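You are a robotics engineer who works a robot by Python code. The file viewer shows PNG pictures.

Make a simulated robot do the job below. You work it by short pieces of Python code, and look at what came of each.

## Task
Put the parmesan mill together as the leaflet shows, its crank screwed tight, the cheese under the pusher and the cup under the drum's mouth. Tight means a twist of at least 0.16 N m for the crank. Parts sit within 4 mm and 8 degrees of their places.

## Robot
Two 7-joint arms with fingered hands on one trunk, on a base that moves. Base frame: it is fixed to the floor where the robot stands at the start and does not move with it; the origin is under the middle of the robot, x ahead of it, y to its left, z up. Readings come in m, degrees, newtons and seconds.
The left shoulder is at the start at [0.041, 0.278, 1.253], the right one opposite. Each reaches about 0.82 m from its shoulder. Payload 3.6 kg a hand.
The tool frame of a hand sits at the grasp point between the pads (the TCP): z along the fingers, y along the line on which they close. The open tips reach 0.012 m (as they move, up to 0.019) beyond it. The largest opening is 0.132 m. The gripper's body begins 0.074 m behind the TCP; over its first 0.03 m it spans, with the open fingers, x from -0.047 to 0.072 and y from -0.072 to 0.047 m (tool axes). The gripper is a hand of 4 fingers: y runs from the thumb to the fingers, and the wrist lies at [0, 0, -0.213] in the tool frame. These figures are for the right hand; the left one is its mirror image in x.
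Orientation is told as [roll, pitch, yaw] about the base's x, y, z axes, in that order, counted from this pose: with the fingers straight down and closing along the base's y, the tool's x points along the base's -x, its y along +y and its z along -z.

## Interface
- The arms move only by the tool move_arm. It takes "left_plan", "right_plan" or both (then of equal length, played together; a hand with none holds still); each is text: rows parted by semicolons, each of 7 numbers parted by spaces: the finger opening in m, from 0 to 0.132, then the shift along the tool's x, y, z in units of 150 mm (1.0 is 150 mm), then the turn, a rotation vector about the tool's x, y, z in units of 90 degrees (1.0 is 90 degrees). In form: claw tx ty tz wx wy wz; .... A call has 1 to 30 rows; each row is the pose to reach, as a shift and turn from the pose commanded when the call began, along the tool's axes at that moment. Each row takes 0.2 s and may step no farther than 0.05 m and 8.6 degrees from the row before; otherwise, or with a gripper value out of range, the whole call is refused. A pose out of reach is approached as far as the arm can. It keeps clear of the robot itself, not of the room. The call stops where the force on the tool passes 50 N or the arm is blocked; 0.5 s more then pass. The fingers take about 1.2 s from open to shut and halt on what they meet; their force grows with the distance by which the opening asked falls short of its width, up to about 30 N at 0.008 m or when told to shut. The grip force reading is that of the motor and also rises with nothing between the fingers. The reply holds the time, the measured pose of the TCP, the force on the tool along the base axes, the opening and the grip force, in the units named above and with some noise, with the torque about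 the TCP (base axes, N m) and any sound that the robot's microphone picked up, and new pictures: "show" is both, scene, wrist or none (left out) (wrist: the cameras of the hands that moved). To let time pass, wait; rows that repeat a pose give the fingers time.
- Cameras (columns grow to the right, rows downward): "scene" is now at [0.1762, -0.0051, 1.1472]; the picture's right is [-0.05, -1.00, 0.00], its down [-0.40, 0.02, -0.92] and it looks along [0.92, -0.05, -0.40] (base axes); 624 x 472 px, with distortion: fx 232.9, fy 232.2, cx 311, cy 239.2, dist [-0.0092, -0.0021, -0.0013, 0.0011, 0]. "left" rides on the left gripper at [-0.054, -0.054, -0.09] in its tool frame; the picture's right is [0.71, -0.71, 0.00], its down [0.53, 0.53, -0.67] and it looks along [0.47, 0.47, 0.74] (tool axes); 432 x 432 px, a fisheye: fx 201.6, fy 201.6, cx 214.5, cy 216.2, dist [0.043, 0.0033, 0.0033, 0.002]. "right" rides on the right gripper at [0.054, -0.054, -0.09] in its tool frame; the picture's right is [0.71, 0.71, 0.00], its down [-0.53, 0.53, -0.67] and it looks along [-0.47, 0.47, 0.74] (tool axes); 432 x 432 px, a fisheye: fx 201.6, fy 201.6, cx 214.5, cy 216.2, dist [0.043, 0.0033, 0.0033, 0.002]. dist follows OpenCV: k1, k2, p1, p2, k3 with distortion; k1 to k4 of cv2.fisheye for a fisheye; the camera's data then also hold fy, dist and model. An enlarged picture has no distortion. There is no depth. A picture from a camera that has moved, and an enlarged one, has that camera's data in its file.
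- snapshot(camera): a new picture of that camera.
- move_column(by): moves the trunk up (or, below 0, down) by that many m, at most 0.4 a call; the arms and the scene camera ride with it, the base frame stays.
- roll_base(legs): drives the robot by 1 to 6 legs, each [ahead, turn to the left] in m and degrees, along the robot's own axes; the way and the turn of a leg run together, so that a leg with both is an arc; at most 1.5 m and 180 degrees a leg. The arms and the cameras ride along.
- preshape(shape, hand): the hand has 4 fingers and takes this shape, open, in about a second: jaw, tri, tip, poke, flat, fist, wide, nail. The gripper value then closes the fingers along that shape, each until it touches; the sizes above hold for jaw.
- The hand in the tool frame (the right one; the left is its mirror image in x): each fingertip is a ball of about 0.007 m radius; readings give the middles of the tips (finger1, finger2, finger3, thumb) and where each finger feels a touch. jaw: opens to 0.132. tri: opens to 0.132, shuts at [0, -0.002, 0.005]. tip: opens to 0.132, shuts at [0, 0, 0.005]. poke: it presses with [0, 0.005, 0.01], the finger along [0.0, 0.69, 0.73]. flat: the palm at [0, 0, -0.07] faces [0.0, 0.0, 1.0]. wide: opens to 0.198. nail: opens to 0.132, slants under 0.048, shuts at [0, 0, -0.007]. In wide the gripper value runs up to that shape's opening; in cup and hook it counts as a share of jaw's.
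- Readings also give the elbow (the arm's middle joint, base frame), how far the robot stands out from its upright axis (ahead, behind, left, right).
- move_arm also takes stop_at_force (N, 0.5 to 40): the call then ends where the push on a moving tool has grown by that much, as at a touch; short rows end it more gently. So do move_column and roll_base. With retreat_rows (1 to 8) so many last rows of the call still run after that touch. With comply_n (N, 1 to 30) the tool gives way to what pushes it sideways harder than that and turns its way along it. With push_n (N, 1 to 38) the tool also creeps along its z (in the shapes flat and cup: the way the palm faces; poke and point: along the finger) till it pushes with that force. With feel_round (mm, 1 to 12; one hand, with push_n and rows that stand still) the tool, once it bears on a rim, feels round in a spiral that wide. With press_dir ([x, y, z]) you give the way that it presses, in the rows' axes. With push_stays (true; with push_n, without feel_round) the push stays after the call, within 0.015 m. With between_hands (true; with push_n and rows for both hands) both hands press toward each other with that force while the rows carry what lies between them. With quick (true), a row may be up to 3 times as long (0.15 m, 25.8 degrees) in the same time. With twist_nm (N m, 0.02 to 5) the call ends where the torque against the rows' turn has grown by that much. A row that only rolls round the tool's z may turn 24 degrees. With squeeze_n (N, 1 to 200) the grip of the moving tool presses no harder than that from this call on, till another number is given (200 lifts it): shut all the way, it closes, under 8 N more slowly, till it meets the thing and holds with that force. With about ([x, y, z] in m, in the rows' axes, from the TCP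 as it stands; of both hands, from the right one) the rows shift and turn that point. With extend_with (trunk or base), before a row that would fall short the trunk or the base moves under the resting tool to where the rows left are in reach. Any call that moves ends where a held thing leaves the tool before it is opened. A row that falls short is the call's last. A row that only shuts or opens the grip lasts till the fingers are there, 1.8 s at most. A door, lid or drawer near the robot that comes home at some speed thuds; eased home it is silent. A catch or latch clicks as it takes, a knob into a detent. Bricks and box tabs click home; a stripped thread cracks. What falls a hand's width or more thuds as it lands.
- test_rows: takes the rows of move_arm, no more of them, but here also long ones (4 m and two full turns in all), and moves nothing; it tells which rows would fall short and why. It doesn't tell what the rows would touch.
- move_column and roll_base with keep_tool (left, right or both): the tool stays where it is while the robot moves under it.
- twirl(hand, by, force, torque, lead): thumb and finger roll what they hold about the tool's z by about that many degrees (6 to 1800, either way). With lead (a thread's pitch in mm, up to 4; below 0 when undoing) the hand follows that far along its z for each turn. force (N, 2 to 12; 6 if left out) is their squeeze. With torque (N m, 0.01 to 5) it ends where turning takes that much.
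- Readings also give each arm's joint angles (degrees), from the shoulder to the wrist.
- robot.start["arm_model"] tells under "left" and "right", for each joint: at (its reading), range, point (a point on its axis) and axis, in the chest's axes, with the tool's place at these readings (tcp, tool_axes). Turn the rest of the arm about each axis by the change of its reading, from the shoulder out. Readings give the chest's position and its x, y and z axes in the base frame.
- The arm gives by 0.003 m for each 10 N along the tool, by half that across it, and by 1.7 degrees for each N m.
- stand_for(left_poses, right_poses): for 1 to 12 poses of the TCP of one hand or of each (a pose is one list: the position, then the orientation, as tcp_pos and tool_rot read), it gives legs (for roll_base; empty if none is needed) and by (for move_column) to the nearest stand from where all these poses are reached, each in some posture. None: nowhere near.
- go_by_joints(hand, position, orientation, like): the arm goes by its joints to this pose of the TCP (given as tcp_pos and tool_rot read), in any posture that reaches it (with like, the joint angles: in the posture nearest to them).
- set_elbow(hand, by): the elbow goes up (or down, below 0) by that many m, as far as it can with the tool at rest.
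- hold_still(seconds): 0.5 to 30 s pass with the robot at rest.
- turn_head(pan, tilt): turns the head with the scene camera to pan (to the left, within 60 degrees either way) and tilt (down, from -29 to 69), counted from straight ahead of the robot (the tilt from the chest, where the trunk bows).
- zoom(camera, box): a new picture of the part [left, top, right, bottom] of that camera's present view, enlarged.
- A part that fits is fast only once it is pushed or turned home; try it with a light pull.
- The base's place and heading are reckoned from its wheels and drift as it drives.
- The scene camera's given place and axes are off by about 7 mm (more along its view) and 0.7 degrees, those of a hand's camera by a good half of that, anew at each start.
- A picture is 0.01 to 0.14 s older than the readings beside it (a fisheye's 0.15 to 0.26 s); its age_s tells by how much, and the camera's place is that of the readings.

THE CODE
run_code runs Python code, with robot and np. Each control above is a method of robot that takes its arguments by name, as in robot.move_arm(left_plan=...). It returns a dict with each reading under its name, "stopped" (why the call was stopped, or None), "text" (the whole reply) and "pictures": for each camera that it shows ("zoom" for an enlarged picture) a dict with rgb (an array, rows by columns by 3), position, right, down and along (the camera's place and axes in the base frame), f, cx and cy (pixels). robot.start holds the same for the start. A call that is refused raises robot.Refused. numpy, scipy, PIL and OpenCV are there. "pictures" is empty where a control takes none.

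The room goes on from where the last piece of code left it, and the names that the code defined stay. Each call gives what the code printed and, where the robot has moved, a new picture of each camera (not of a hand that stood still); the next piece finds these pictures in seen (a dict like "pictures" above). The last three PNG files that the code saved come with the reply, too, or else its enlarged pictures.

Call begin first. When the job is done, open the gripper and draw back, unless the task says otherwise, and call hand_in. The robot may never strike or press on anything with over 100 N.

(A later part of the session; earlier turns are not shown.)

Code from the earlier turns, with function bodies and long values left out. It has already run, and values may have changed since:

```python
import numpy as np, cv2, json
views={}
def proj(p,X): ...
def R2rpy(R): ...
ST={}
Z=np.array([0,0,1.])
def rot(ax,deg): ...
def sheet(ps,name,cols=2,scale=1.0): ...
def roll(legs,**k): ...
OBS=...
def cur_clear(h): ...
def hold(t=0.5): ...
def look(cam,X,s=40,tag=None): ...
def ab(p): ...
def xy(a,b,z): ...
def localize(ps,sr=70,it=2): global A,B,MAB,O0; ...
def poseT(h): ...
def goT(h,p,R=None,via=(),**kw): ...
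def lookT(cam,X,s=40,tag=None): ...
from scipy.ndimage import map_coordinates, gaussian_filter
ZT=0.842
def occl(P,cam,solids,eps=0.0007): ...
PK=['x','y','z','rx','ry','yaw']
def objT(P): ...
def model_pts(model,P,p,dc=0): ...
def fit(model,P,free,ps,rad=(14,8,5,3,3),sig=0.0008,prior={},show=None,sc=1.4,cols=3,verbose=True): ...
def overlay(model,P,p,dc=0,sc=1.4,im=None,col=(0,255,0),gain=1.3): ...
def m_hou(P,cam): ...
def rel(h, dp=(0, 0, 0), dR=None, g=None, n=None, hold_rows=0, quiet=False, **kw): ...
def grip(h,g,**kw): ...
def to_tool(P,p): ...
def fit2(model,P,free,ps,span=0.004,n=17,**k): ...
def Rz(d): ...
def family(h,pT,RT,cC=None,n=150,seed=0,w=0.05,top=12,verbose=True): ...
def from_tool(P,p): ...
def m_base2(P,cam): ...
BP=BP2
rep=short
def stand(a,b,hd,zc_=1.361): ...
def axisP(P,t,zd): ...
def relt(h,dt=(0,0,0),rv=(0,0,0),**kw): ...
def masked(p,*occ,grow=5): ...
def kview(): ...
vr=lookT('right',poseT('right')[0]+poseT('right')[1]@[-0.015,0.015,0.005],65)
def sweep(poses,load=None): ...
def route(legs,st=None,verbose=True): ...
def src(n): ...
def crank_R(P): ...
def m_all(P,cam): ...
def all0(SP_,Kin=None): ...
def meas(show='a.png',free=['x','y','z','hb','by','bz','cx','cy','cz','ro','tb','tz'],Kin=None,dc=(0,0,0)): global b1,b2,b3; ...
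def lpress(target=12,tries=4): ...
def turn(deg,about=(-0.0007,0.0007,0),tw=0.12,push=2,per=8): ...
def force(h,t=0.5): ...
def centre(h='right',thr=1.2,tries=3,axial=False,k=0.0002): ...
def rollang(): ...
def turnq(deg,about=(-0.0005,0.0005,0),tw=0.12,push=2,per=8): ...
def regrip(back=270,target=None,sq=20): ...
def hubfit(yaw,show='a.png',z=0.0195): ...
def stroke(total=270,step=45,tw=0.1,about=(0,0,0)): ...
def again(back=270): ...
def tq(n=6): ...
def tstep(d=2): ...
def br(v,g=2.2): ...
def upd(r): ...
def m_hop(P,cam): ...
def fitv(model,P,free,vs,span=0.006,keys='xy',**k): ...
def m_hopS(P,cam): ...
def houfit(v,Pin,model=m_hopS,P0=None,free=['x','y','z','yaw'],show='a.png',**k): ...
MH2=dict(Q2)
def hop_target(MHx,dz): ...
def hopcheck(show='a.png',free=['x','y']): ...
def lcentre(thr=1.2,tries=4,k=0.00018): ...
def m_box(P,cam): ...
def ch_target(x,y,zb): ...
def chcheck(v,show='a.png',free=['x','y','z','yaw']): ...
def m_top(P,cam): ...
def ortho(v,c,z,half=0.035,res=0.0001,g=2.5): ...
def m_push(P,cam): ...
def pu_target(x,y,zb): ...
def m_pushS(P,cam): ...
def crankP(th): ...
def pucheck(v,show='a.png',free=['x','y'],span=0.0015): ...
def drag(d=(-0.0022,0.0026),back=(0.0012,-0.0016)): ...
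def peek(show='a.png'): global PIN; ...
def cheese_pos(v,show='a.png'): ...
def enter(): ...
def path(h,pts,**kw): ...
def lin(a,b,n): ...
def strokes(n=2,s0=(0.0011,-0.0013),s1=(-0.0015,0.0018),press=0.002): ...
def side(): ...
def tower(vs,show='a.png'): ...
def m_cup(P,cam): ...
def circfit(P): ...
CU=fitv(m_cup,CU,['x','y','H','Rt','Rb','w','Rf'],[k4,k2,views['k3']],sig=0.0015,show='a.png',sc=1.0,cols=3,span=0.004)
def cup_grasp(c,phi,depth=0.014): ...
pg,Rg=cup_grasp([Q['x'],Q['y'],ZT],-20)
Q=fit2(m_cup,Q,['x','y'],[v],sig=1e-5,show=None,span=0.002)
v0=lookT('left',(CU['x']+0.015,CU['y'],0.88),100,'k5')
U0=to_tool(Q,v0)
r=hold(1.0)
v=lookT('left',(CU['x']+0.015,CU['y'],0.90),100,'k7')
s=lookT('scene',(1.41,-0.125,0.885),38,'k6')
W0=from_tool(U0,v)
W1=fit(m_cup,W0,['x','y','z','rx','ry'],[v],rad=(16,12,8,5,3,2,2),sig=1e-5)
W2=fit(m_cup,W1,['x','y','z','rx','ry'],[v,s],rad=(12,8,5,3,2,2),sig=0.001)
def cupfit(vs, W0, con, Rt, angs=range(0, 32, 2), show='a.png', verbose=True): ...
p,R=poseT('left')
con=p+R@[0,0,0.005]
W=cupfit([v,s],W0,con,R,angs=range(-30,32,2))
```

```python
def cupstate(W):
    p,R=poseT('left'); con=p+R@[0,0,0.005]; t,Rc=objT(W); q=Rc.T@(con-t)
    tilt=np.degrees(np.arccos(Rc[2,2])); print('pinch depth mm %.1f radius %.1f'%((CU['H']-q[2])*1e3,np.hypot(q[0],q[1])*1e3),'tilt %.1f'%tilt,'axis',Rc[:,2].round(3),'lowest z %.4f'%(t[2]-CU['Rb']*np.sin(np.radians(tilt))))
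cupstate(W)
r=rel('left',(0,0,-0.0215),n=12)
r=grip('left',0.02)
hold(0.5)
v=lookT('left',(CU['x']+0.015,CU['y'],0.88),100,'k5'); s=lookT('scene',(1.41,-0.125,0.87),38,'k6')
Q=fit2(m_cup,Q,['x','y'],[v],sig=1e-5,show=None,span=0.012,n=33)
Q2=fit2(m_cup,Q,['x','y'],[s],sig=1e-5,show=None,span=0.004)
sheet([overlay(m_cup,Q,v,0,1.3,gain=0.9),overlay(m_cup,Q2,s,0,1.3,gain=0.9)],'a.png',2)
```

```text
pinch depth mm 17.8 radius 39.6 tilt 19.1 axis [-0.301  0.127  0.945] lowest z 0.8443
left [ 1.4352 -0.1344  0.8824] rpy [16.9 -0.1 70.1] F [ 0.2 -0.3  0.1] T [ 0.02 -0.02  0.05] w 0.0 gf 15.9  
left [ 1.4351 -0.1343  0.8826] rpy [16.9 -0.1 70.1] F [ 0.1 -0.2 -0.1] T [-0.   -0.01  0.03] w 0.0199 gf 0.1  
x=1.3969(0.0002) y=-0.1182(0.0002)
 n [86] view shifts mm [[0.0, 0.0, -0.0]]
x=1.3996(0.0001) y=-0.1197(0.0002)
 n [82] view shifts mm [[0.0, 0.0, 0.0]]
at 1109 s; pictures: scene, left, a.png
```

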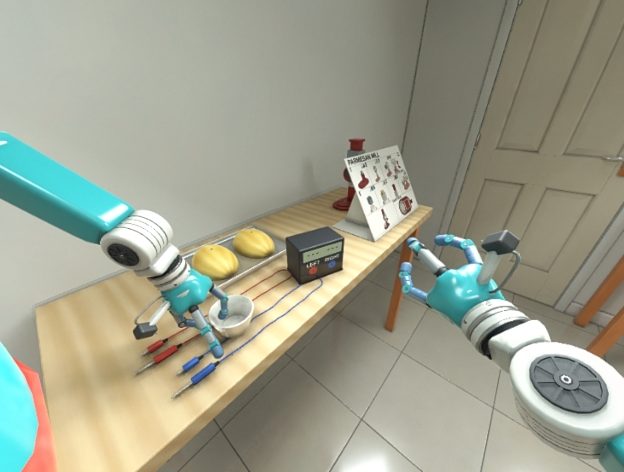

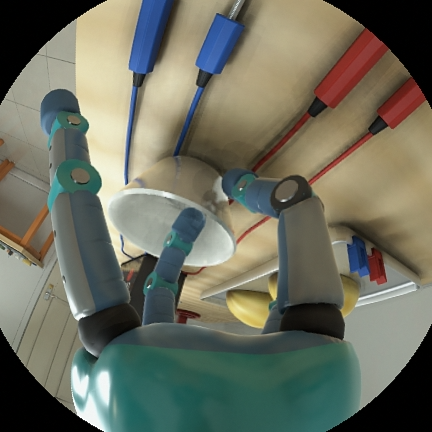

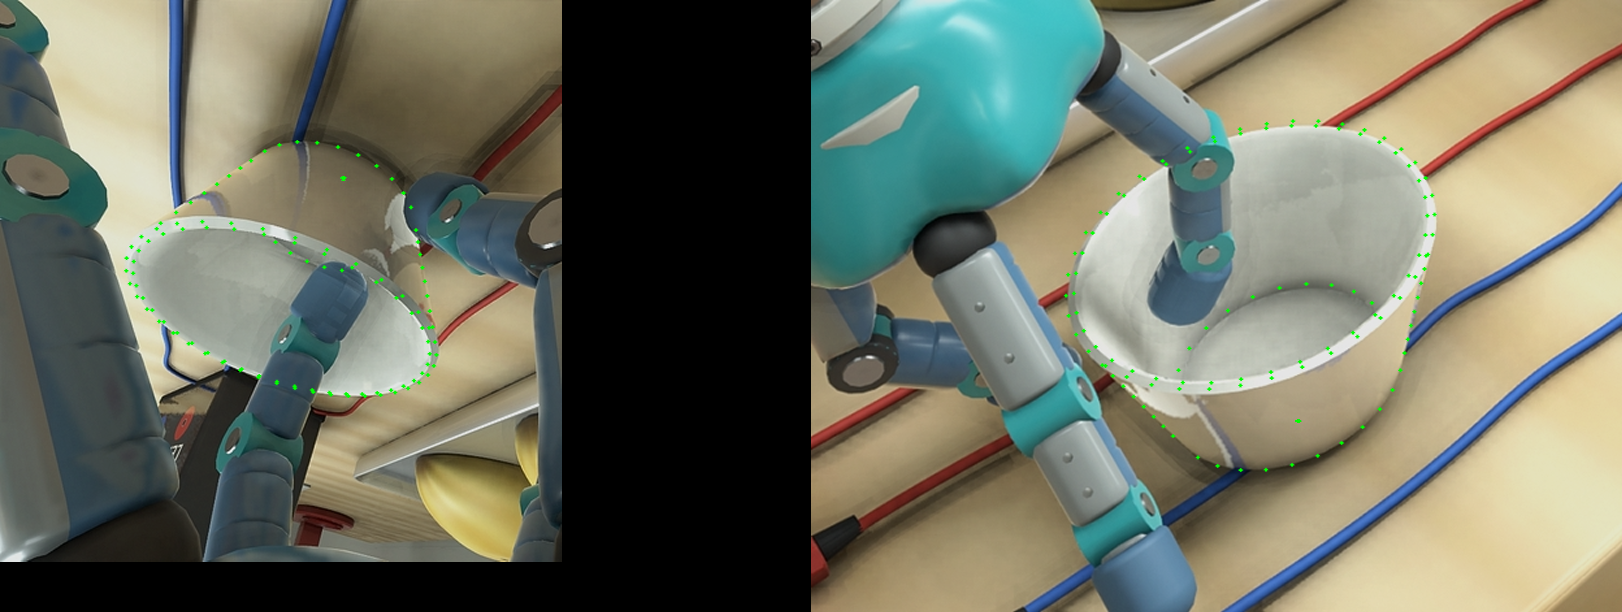

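```python
Qc=fit(m_cup,dict(Q,x=1.399,y=-0.1192,H=0.05),['x','y','H','Rt','Rb','w'],[v,s],rad=(9,6,4,3,2,2),sig=0.0012)
sheet([overlay(m_cup,Qc,v,0,1.3,gain=0.9),overlay(m_cup,Qc,s,0,1.3,gain=0.9)],'a.png',2)
Ql=fit(m_cup,Qc,['x','y','z'],[v],rad=(5,3,2,2),sig=1e-5,show='b.png',sc=1.6,cols=1)
hold(0.5)
```

```text
x=1.3991(0.0009) y=-0.1189(0.0010) H=0.0485(0.0003) Rt=0.0440(0.0001) Rb=0.0310(0.0003) w=0.0000(0.0001)
 n [90, 105] view shifts mm [[0.6, -0.8, -1.3], [-0.6, 0.8, -0.1]]
x=1.3988(0.0003) y=-0.1198(0.0001) z=0.8428(0.0002)
 n [71] view shifts mm [[0.0, 0.0, -0.0]]
at 1110 s; pictures: scene, a.png, b.png
```

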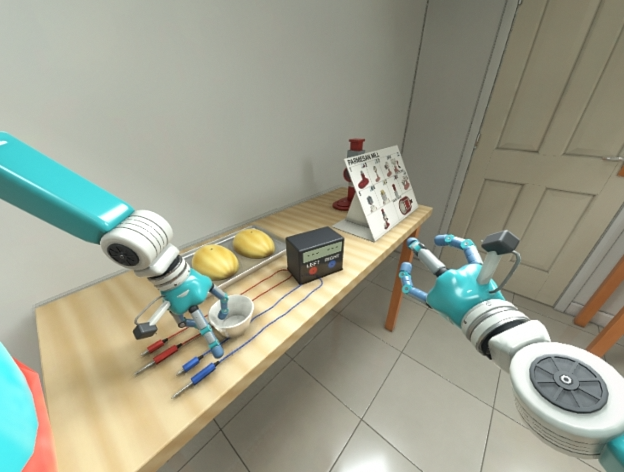

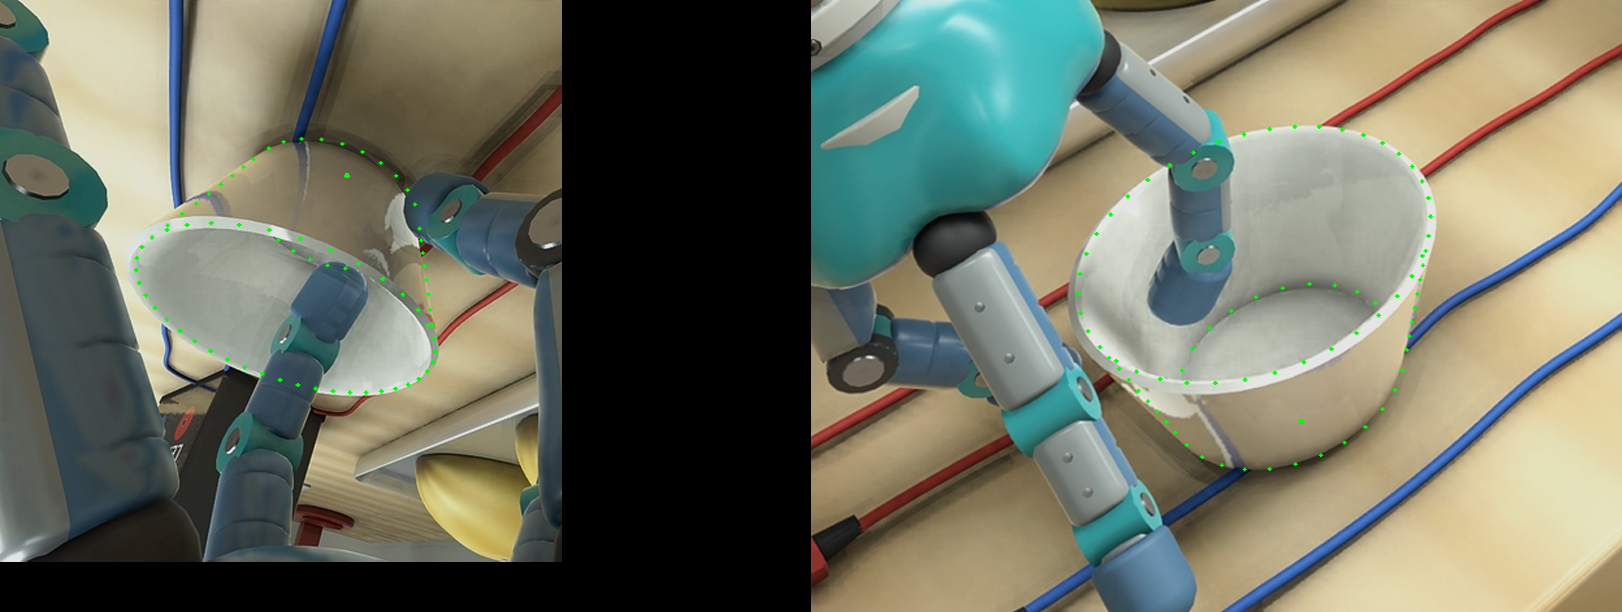

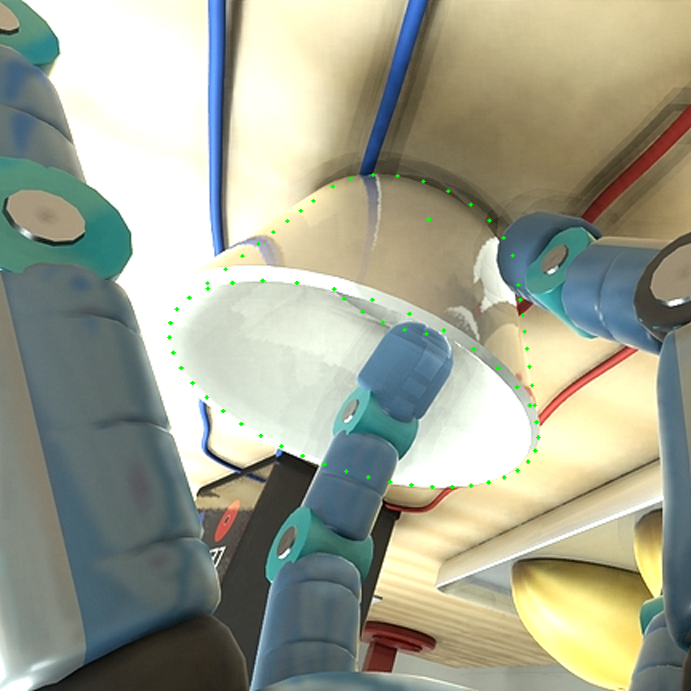

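```python
CU.update(w=0.003,Rt=0.0462,H=0.049,Rb=0.0312)
Qc=fit(m_cup,dict(CU,x=1.3995,y=-0.1195),['x','y','H','Rt','Rb'],[v,s],rad=(4,3,3,2,2),sig=0.0012)
Ql=fit(m_cup,Qc,['x','y','z'],[v],rad=(4,3,2,2),sig=1e-5)
sheet([overlay(m_cup,Ql,v,0,1.6,gain=0.9),overlay(m_cup,Qc,s,0,1.4,gain=0.9)],'a.png',2)
hold(0.5)
```

```text
x=1.3986(0.0009) y=-0.1191(0.0010) H=0.0488(0.0003) Rt=0.0468(0.0002) Rb=0.0306(0.0003)
 n [77, 86] view shifts mm [[1.2, -0.2, 0.2], [-1.2, 0.2, -0.2]]
x=1.3962(0.0000) y=-0.1183(0.0001) z=0.8409(0.0001)
 n [95] view shifts mm [[-0.0, -0.0, 0.0]]
at 1110 s; pictures: scene, a.png
```

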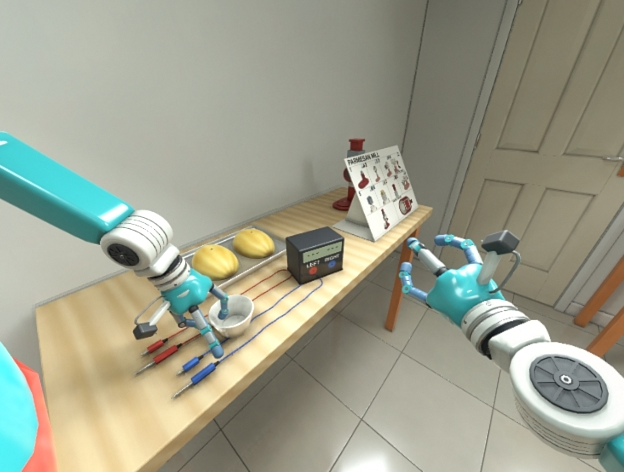

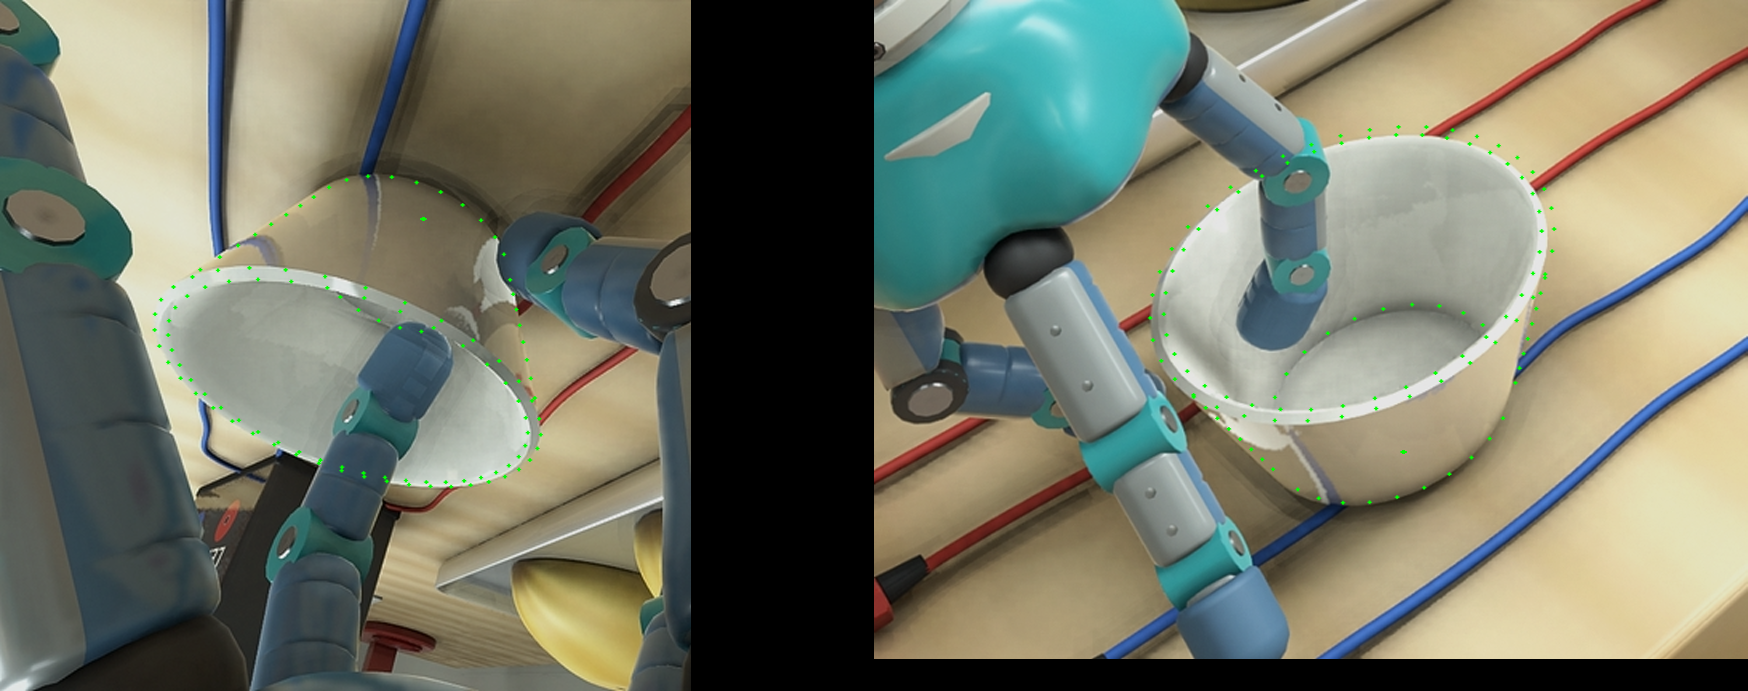

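```python
CU.update(w=0.003,Rt=0.0461,H=0.0486,Rb=0.031,x=1.397,y=-0.1185)
pg,Rg=cup_grasp([CU['x'],CU['y'],ZT-0.0005],-20,depth=0.016)
con=pg+0.005*Rg[:,2]; Rg2=rot(Rg[:,0],-8)@Rg; pg2=con-0.005*Rg2[:,2]; print(pg2,R2rpy(Rg2))
p,R=poseT('left')
r=rel('left',pg2-p,Rg2@R.T,n=4,g=0.022,stop_at_force=2.5); assert not r['stopped']
r=grip('left',0.0,squeeze_n=30); print(r.get('left_touch'))
r=hold(0.8); rep('left',r)
v0=lookT('left',(CU['x']+0.015,CU['y'],0.88),100,'k5'); U0=to_tool(CU,v0)
r=rel('left',(0,0,0.028),n=9); r=hold(1.0); rep('left',r); print(r.get('left_touch'))
v=lookT('left',(CU['x']+0.015,CU['y'],0.905),100,'k7'); s=lookT('scene',(1.41,-0.125,0.895),38,'k6')
p,R=poseT('left'); W=cupfit([v,s],from_tool(U0,v),p+R@[0,0,0.005],R,angs=range(-10,32,2)); cupstate(W)
```

```text
[ 1.4367 -0.133   0.8786] [25.26  0.   70.  ]
left [ 1.4359 -0.1347  0.8765] rpy [25.3 -0.1 70. ] F [-0.  -0.5 -0.2] T [ 0.06 -0.01  0.  ] w 0.0215 gf 0.1  
left [ 1.4348 -0.1331  0.8764] rpy [25.3 -0.1 70. ] F [0.  0.1 0.1] T [0.   0.01 0.02] w 0.0002 gf 30.0  
[None, [0.0, 0.0029, 0.0035], None, [0.0001, -0.0009, 0.0039]]
left [ 1.4347 -0.1331  0.8764] rpy [25.3 -0.1 70. ] F [ 0.1 -0.  -0.1] T [ 0.01 -0.04  0.  ] w 0.0001 gf 30.0  
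left [ 1.435  -0.1342  0.9059] rpy [25.3 -0.2 70. ] F [-0.   0.4 -0.6] T [-0.02 -0.06  0.02] w 0.0002 gf 29.8  
left [ 1.4346 -0.1346  0.9056] rpy [25.3 -0.2 70. ] F [-0.  -0.  -1.1] T [ 0.   -0.02  0.02] w 0.0002 gf 30.3  
[None, [0.0003, 0.0026, 0.0042], None, [-0.0003, -0.0004, 0.0043]]
start sag 0
x=1.3994(0.0007) y=-0.1196(0.0008) z=0.8694(0.0008) rx=-2.54(0.16) ry=-1.58(0.00)
 n [72, 88] view shifts mm [[0.2, 0.0, 0.2], [-0.2, -0.0, -0.2]]
pinch depth mm 18.5 radius 37.5 tilt 3.0 axis [-0.028  0.044  0.999] lowest z 0.8677
at 1118 s; pictures: scene, left, a.png
```

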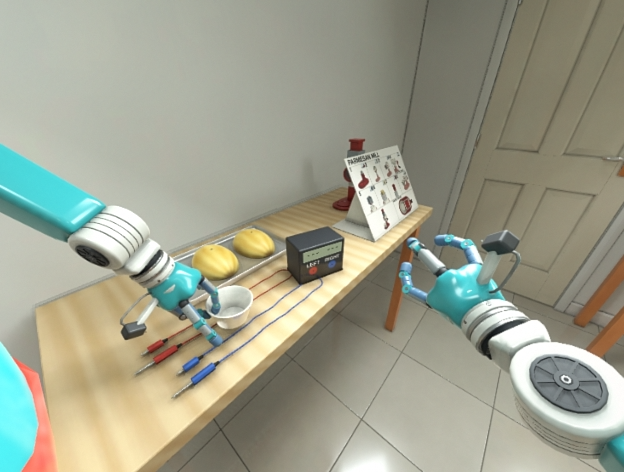

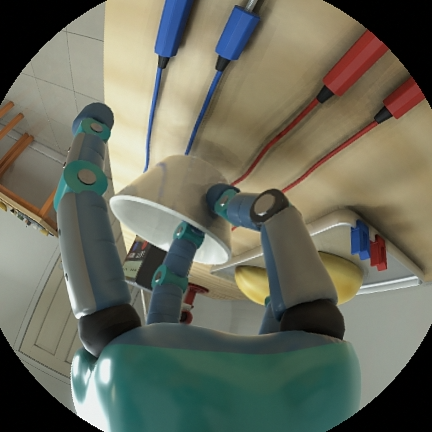

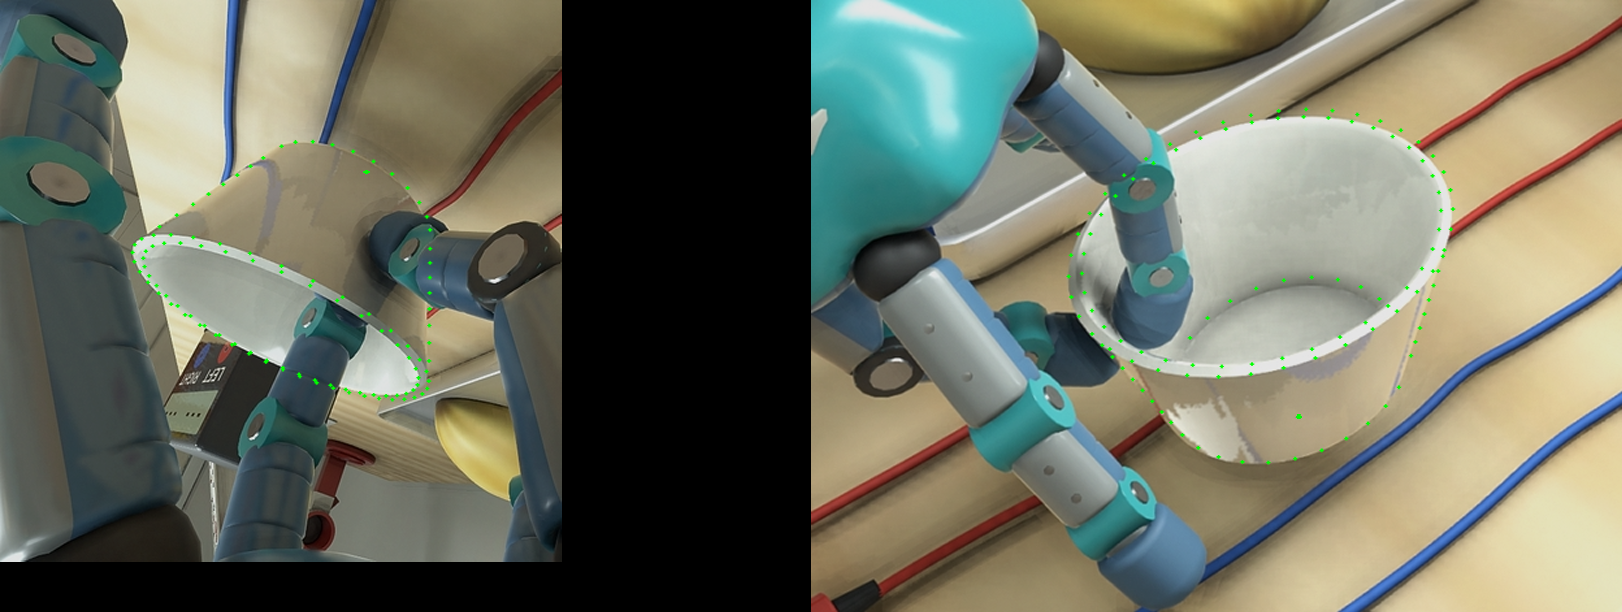

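```python
hold(10)
v2=lookT('left',(CU['x']+0.015,CU['y'],0.905),100,'k7'); s2=lookT('scene',(1.41,-0.125,0.895),38,'k6')
p,R=poseT('left'); W=cupfit([v2,s2],W,p+R@[0,0,0.005],R,angs=range(-4,8,1)); cupstate(W)
Wl=fit(m_cup,W,['x','y','z'],[v2],rad=(4,3,2,2),sig=1e-5)
UI=to_tool(Wl,v2); print({k:round(UI[k],4) for k in PK})
def cup_target(c,phi=-20):
    ti,Ri=objT(UI); zc_=Ri[:,2]; g=np.array([0,0,0.005])-ti; u=g-zc_*(g@zc_); u/=np.linalg.norm(u)
    Rin=np.array([u,np.cross(zc_,u),zc_]).T; Rt=Rz(phi)@Rin.T; return np.asarray(c)-Rt@ti,Rt
pt,Rt=cup_target([0.6637,-0.3385,0.855]); print(pt,R2rpy(Rt))
for zc_ in (1.31,1.36):
    for a_ in (1.03,1.08):
        print(a_,zc_); family('left',pt,Rt,cC=stand(a_,0.279,181.7,zc_),w=0.01,top=3,n=60)
```

```text
start sag 0
x=1.3991(0.0008) y=-0.1197(0.0008) z=0.8689(0.0006) rx=-1.93(0.14) ry=-1.02(0.21)
 n [82, 90] view shifts mm [[0.2, -0.5, -0.4], [-0.2, 0.5, 0.4]]
pinch depth mm 17.5 radius 37.3 tilt 2.2 axis [-0.018  0.034  0.999] lowest z 0.8678
x=1.3994(0.0004) y=-0.1194(0.0002) z=0.8694(0.0002)
 n [79] view shifts mm [[-0.0, -0.0, -0.0]]
{'x': -0.0, 'y': 0.0194, 'z': 0.048, 'rx': 168.8014, 'ry': 24.5709, 'yaw': -112.1203}
[ 0.7003 -0.3519  0.8891] [26.8185 -1.5081 71.2527]
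1.03 1.31
margin 58 [ -8.  75. -19.  77. 103. -41. -46.] elbow [ 1.027 -0.304  1.221] [(0.01, 'plate', 'finger'), (0.028, 'table', 'finger')]
margin 52 [ 11.  88. -57.  78. -46.  26. 120.] elbow [ 0.984 -0.314  1.28 ] [(0.01, 'plate', 'finger'), (0.028, 'table', 'finger')]
margin 52 [-10.  55.  10.  77.  77. -63. -46.] elbow [ 1.044 -0.262  1.135] [(0.01, 'plate', 'finger'), (0.028, 'table', 'finger')]
1.08 1.31
margin 66 [  3.  69. -19.  69.  96. -49. -45.] elbow [ 1.039 -0.292  1.191] [(0.01, 'plate', 'finger'), (0.028, 'table', 'finger')]
margin 58 [ 39.  84. -89.  70. -27.  26. 110.] elbow [ 0.973 -0.304  1.287] [(0.01, 'plate', 'finger'), (0.028, 'table', 'finger')]
margin 56 [  1.  59.  -2.  69.  81. -59. -45.] elbow [ 1.045 -0.272  1.151] [(0.01, 'plate', 'finger'), (0.028, 'table', 'finger')]
1.03 1.36
margin 59 [ -7.  54.   2.  68.  81. -56. -52.] elbow [ 1.029 -0.258  1.178] [(0.01, 'plate', 'finger'), (0.028, 'table', 'finger')]
margin 57 [ -2.  70. -27.  68. 107. -38. -53.] elbow [ 1.009 -0.294  1.242] [(0.01, 'plate', 'finger'), (0.028, 'table', 'finger')]
margin 54 [  8.  78. -51.  69. -51.  28. 118.] elbow [ 0.982 -0.304  1.278] [(0.01, 'plate', 'finger'), (0.028, 'table', 'finger')]
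1.08 1.36
margin 58 [ 26.  75. -72.  60. -38.  29. 112.] elbow [ 0.977 -0.294  1.279] [(0.01, 'plate', 'finger'), (0.028, 'table', 'finger')]
margin 57 [  8.  65. -29.  59. 102. -43. -53.] elbow [ 1.017 -0.28   1.222] [(0.01, 'plate', 'finger'), (0.028, 'table', 'finger')]
margin 57 [  5.  57. -10.  59.  86. -53. -52.] elbow [ 1.026 -0.263  1.189] [(0.01, 'plate', 'finger'), (0.028, 'table', 'finger')]
at 1128 s; pictures: scene, a.png
```

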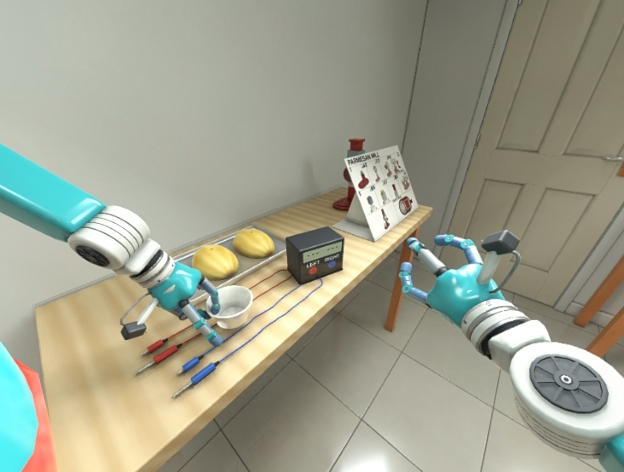

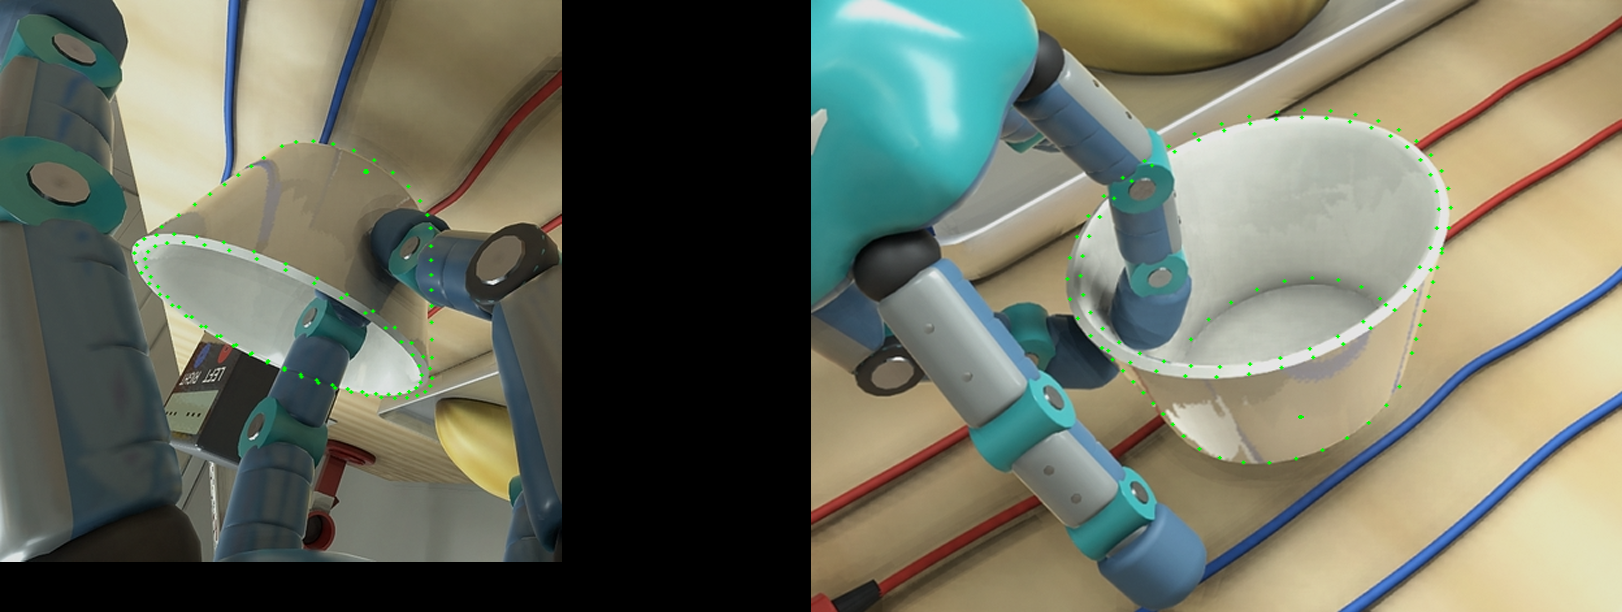

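```python
OBS['fruit']=([1.05,-0.52,0.83],[1.5,-0.24,0.96])
R=poseT('left')[1]
goT('left',(1.42,-0.36,1.04),R,via=[((1.435,-0.135,1.03),R)],step=0.02)
LC={'left':((0,0.03,0.025),0.055)}
legs=[[0.58,0]]; sweep(route(legs),LC)
v=lookT('left',poseT('left')[0]+[-0.02,0.01,0],100,'k7')
Wl=fit(m_cup,from_tool(UI,v),['x','y','z','rx','ry'],[v],rad=(5,3,2,2),sig=1e-5,show='a.png',sc=1.3,cols=1); cupstate(Wl)
```

```text
left at [ 1.4202 -0.3576  1.0392] err 0.0025 rot err 0.0 F [ 0.2  0.1 -2. ] w 0.0 q [ 12. 110. -65.  92. 160. -28. -78.] elbow [ 1.68 -0.28  1.45] [(0.064, 'fruit', 'finger'), (0.093, 'wall', 'fore')]  
ends [   1.118    0.282 -178.3  ]
sweep [(0.016, 'fruit', 'l load'), (0.076, 'wall', 'l wrist'), (0.111, 'leaf', 'l load'), (0.112, 'mill', 'l load')] base 0.106
x=1.3843(0.0005) y=-0.3425(0.0002) z=1.0042(0.0002) rx=-1.00(0.22) ry=-0.33(0.19)
 n [82] view shifts mm [[0.0, -0.0, 0.0]]
pinch depth mm 18.6 radius 37.1 tilt 1.1 axis [-0.006  0.018  1.   ] lowest z 1.0036
at 1132 s; pictures: scene, left, a.png
```

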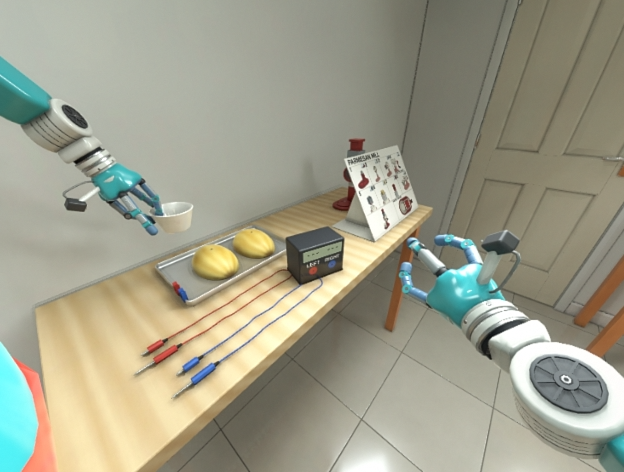

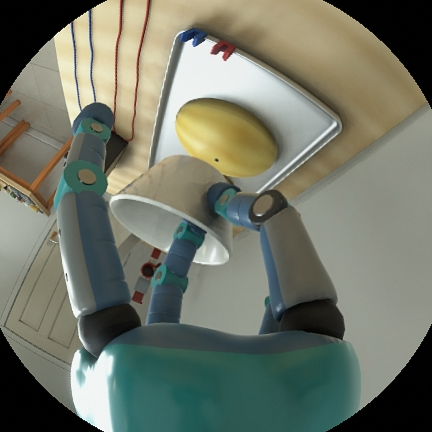

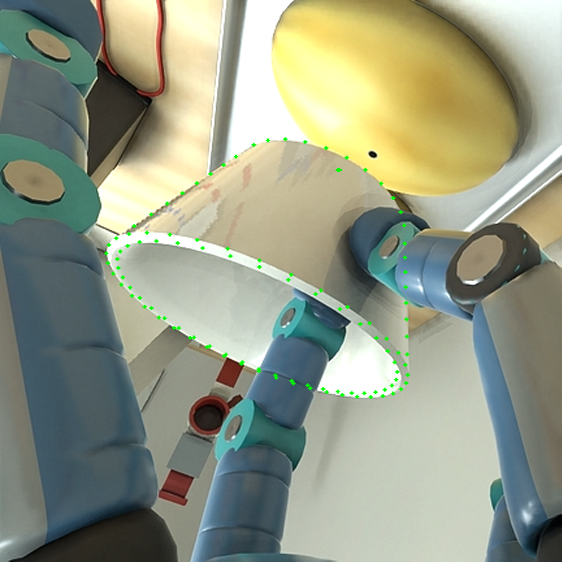

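```python
r=upd(robot.set_elbow(hand='left',by=-0.10)); print(np.round(r['left_joint angles']),ab(r['left_elbow']),cur_clear('left'),poseT('left')[0])
legs=[[0.58,0]]; sweep(route(legs),LC)
r=roll([[0.3,0]]); print(poseT('left')[0],ST.get('left_touch'))
localize([look('scene',xy(0.67,-0.13,0.97),70)])
legs=[[0.29,0]]; sweep(route(legs),LC)
```

```text
[-37.  84.  12.  89. 108. -48. -46.] [ 1.7523 -0.2884  1.3432] [(0.064, 'fruit', 'finger'), (0.094, 'wall', 'wrist'), (0.182, 'table', 'finger')] [ 1.4198 -0.3577  1.0391]
ends [   1.118    0.282 -178.3  ]
sweep [(0.016, 'fruit', 'l load'), (0.076, 'wall', 'l fore'), (0.111, 'leaf', 'l load'), (0.111, 'mill', 'l load')] base 0.106
t=1137.6 stopped=None
  left_touch: [None, [0.0002, 0.0011, 0.0034], None, [-0.0007, -0.0021, 0.0048]]
  stops so far: 1
base (1.4, 0.289, -178.2)
[ 1.1261 -0.3688  1.0386] [None, [0.0002, 0.0011, 0.0034], None, [-0.0007, -0.0021, 0.0048]]
localize n 90 shift mm [-1.1 -2.2] deg 0.05 res 0.07
localize n 90 shift mm [-0.  -0.1] deg -0.02 res 0.10
base (1.402, 0.29, -178.3)
ends [   1.112    0.281 -178.3  ]
sweep [(0.016, 'fruit', 'l load'), (0.075, 'wall', 'l fore'), (0.109, 'mill', 'l load'), (0.111, 'leaf', 'l load')] base 0.106
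at 1138 s; pictures: scene, right, left, 1793_zoom.png
```

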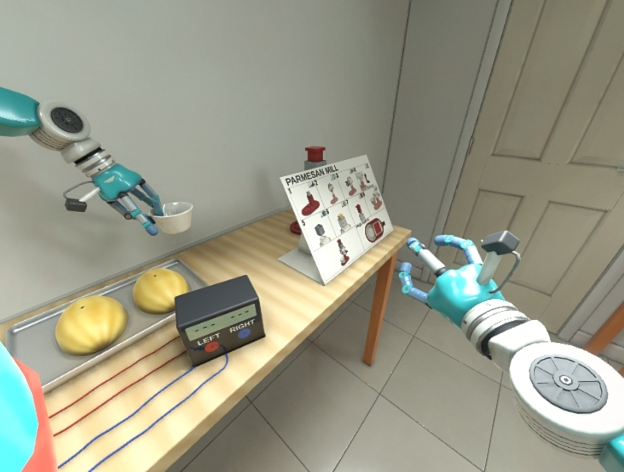

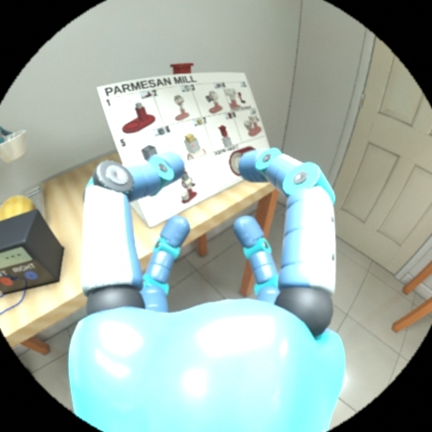

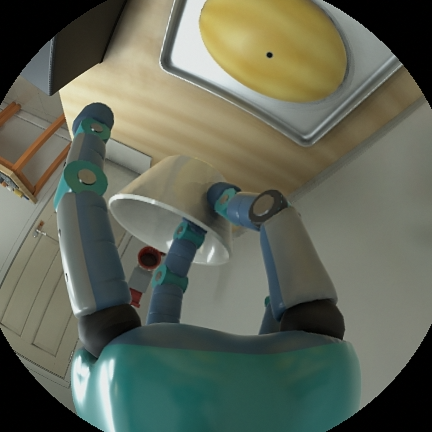

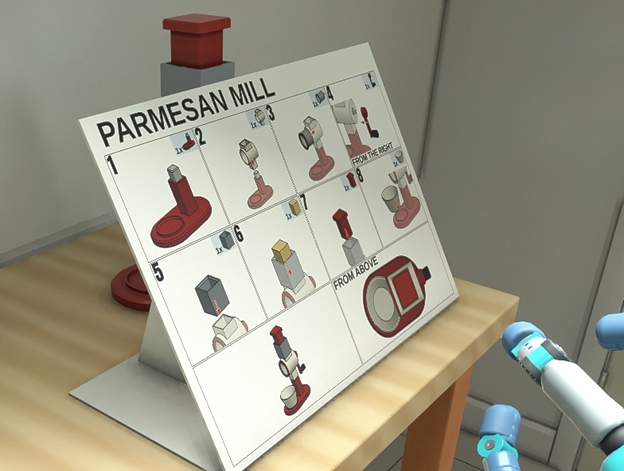

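```python
r=roll([[0.31,0]]); print(poseT('left')[0],ST.get('left_touch'),cur_clear('left'))
localize([look('scene',xy(0.67,-0.13,0.97),90)])
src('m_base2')
for t in ('h5','h6','c9','p6'):
    v=views[t]
    Hq=fit2(m_hou,MH2,['x','y'],[v],sig=1e-5,show=None,span=0.002,verbose=False)
    B_=fit2(m_base2,dict(BP,x=0.592,y=-0.3385,yaw=0.2),['x','y'],[masked(v,(m_hou,Hq))],sig=1e-5,show='a.png' if t=='h6' else None,span=0.003,verbose=False,sc=1.6,cols=1)
    tb,Rb_=objT(B_); print(t,objT(Hq)[0].round(4),'ring',(tb+Rb_@[B_['xr'],0,0]).round(4))
```

```text
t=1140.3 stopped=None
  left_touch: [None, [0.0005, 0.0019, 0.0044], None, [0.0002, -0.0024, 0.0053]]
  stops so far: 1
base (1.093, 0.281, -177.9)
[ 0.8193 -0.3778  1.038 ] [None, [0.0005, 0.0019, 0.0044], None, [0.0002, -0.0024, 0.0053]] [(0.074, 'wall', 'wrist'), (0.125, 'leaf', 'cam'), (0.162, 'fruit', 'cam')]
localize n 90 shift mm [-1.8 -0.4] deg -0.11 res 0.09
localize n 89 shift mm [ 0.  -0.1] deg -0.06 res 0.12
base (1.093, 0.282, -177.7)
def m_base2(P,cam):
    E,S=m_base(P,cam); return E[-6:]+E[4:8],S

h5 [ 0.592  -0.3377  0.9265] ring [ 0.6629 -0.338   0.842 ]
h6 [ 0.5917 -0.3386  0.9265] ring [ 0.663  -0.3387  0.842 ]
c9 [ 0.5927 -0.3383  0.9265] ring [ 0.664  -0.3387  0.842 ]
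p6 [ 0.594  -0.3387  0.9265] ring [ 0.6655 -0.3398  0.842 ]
at 1140 s; pictures: scene, right, left, a.png
```

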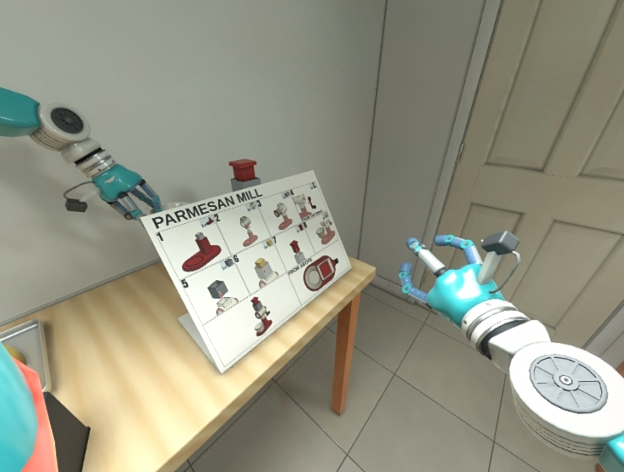

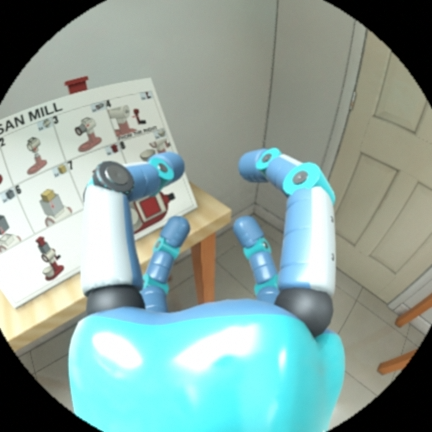

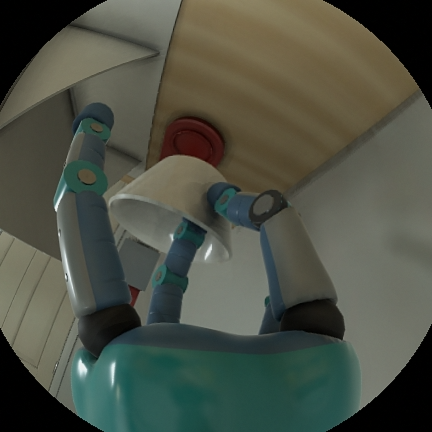

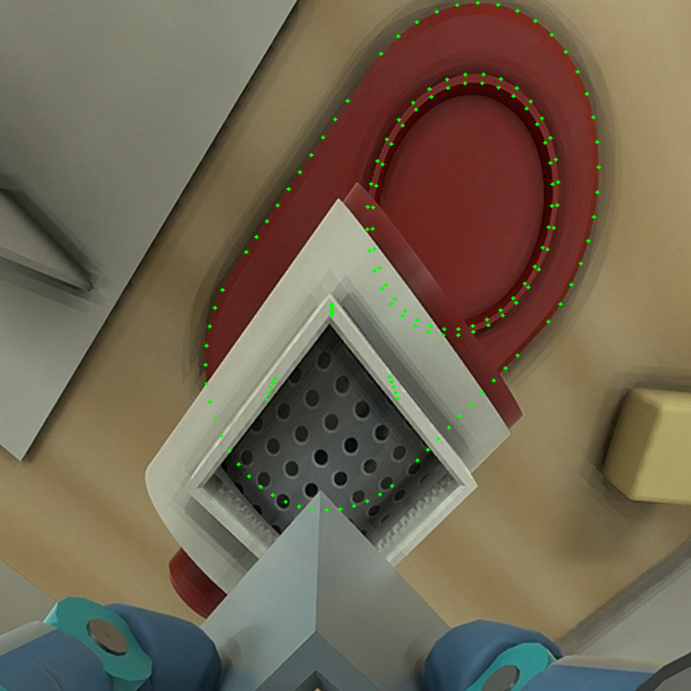

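```python
def m_cupS(P,cam):
    return m_cup(P,cam)[0],[('cyl',(0,0,0),(0,0,0.001),P['Rb']),('cyl',(0,0,0),(0,0,P['H']/3),P['Rb']+0.005),('cyl',(0,0,P['H']/3),(0,0,P['H']*2/3),P['Rb']+0.01),('cyl',(0,0,P['H']*2/3),(0,0,P['H']),P['Rt'])]
BQ=dict(BP,x=0.592,y=-0.3385,yaw=0.2)
def ringcheck(X=(0.68,-0.338,0.87),s=85,show='a.png',span=0.004,free=['x','y']):
    global vr
    hold(0.5); vr=v=lookT('left',X,s,'r1')
    Wl=fit(m_cup,from_tool(UI,v),['x','y','z','rx','ry'],[v],rad=(5,3,2,2),sig=1e-5,prior={'x':0.001,'y':0.001,'z':0.001,'rx':1.5,'ry':1.5})
    B_=fit2(m_base2,BQ,free,[masked(v,(m_cupS,Wl))],sig=1e-5,show=None,span=span,n=13,rad=(5,3,2,2))
    tb,Rb_=objT(B_); ring=tb+Rb_@[B_['xr'],0,0.013]; d=ring-objT(Wl)[0]; print('ring',ring.round(4),'ring - cup mm',(d*1e3).round(1))
    im=overlay(m_base2,B_,v,0,1.8,gain=1.7); sheet([overlay(m_cup,Wl,v,0,1.8,im=im,col=(255,255,0))],show,1); return d,Wl,B_
d,Wl,B_=ringcheck((0.68,-0.338,0.86),70,'b.png')
p,R=cup_target([0.715,-0.3385,0.885])
p1,_=cup_target([0.765,-0.345,0.93])
goT('left',p,R,via=[(p1,R)],step=0.02,minclear=0.015)
d,Wl,B_=ringcheck((0.68,-0.338,0.88),100)
```

```text
x=0.7867(0.0006) y=-0.3646(0.0004) z=1.0030(0.0004) rx=-2.46(0.41) ry=-0.97(0.42)
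 n [31] view shifts mm [[0.0, -0.0, -0.0]]
x=0.5953(0.0002) y=-0.3404(0.0002)
 n [73] view shifts mm [[0.0, -0.0, 0.0]]
ring [ 0.6671 -0.3402  0.855 ] ring - cup mm [-119.6   24.4 -148. ]
left at [ 0.7501 -0.3533  0.9189] err 0.0021 rot err 0.3 F [-0.3  0.  -1.7] w 0.0 q [ -4.  67. -13.  71.  95. -48. -48.] elbow [ 1.08 -0.28  1.23] [(0.054, 'plate', 'finger'), (0.062, 'table', 'finger')]  
x=0.7148(0.0005) y=-0.3386(0.0002) z=0.8873(0.0002) rx=0.12(0.24) ry=1.13(0.21)
 n [74] view shifts mm [[0.0, -0.0, -0.0]]
x=0.5927(0.0003) y=-0.3392(0.0003)
 n [20] view shifts mm [[0.0, -0.0, 0.0]]
ring [ 0.6644 -0.3389  0.855 ] ring - cup mm [-50.4  -0.3 -32.3]
at 1143 s; pictures: scene, left, b.png, a.png
```

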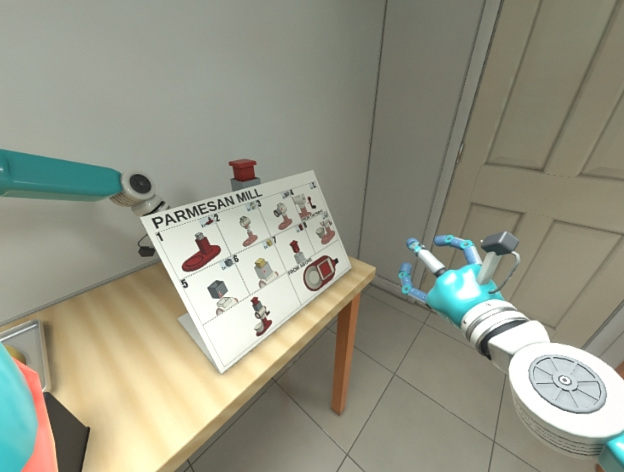

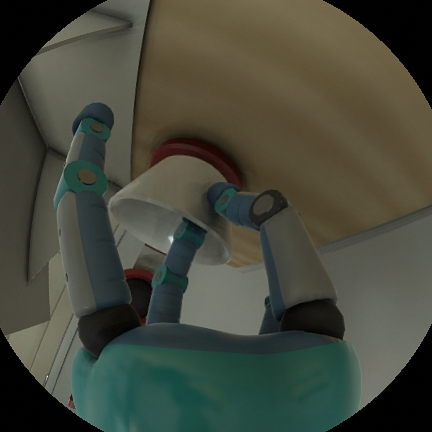

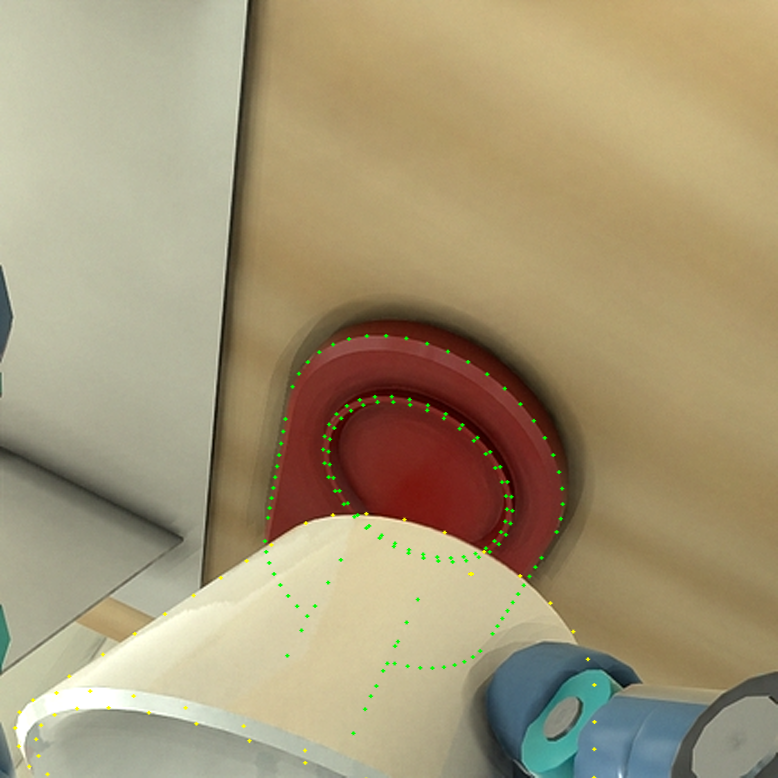

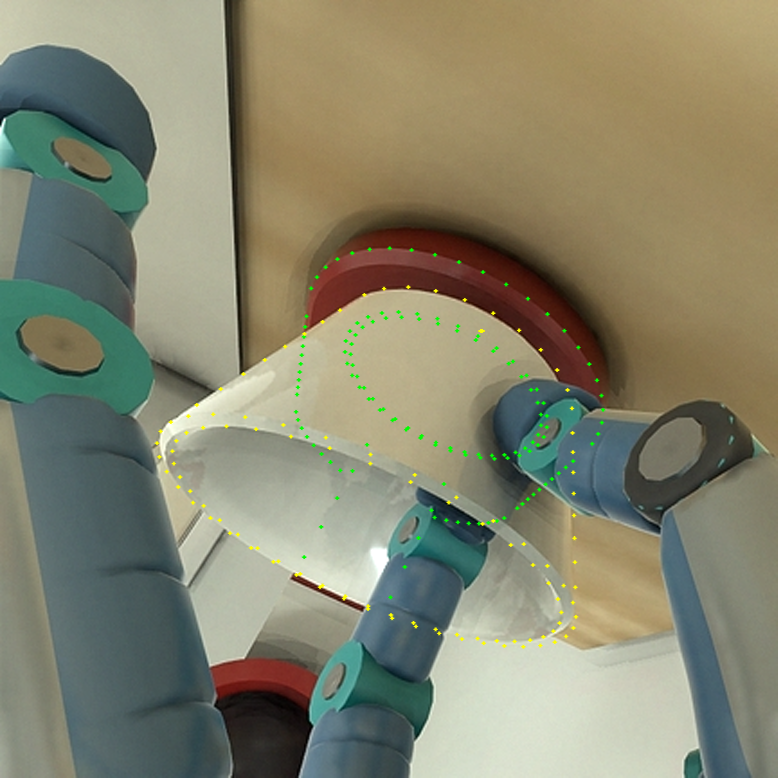

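```python
r=rel('left',(-0.03,-0.0003,-0.014),n=6)
r=rel('left',(-0.0204,0,-0.004),n=8,stop_at_force=2.5); assert not r['stopped']
d,Wl,B_=ringcheck((0.68,-0.338,0.87),95)
print(force('left',1.0))
```

```text
left [ 0.7216 -0.3534  0.9059] rpy [26.9 -1.3 71. ] F [-1.1 -0.4 -1. ] T [-0.02 -0.04  0.03] w 0.0 gf 30.3  
left [ 0.7013 -0.3531  0.9017] rpy [26.9 -1.3 71. ] F [-0.7 -0.8 -1.3] T [-0.03 -0.06  0.02] w 0.0 gf 29.8  
x=0.6634(0.0005) y=-0.3407(0.0002) z=0.8675(0.0002) rx=-0.28(0.24) ry=0.92(0.22)
 n [76] view shifts mm [[0.0, -0.0, -0.0]]
x=0.5938(0.0001) y=-0.3415(0.0002)
 n [58] view shifts mm [[0.0, -0.0, 0.0]]
ring [ 0.6655 -0.3413  0.855 ] ring - cup mm [  2.1  -0.6 -12.5]
(array([-0.4428, -0.3635, -0.99  ]), array([-0.0363, -0.1043,  0.    ]))
at 1148 s; pictures: scene, left, a.png
```

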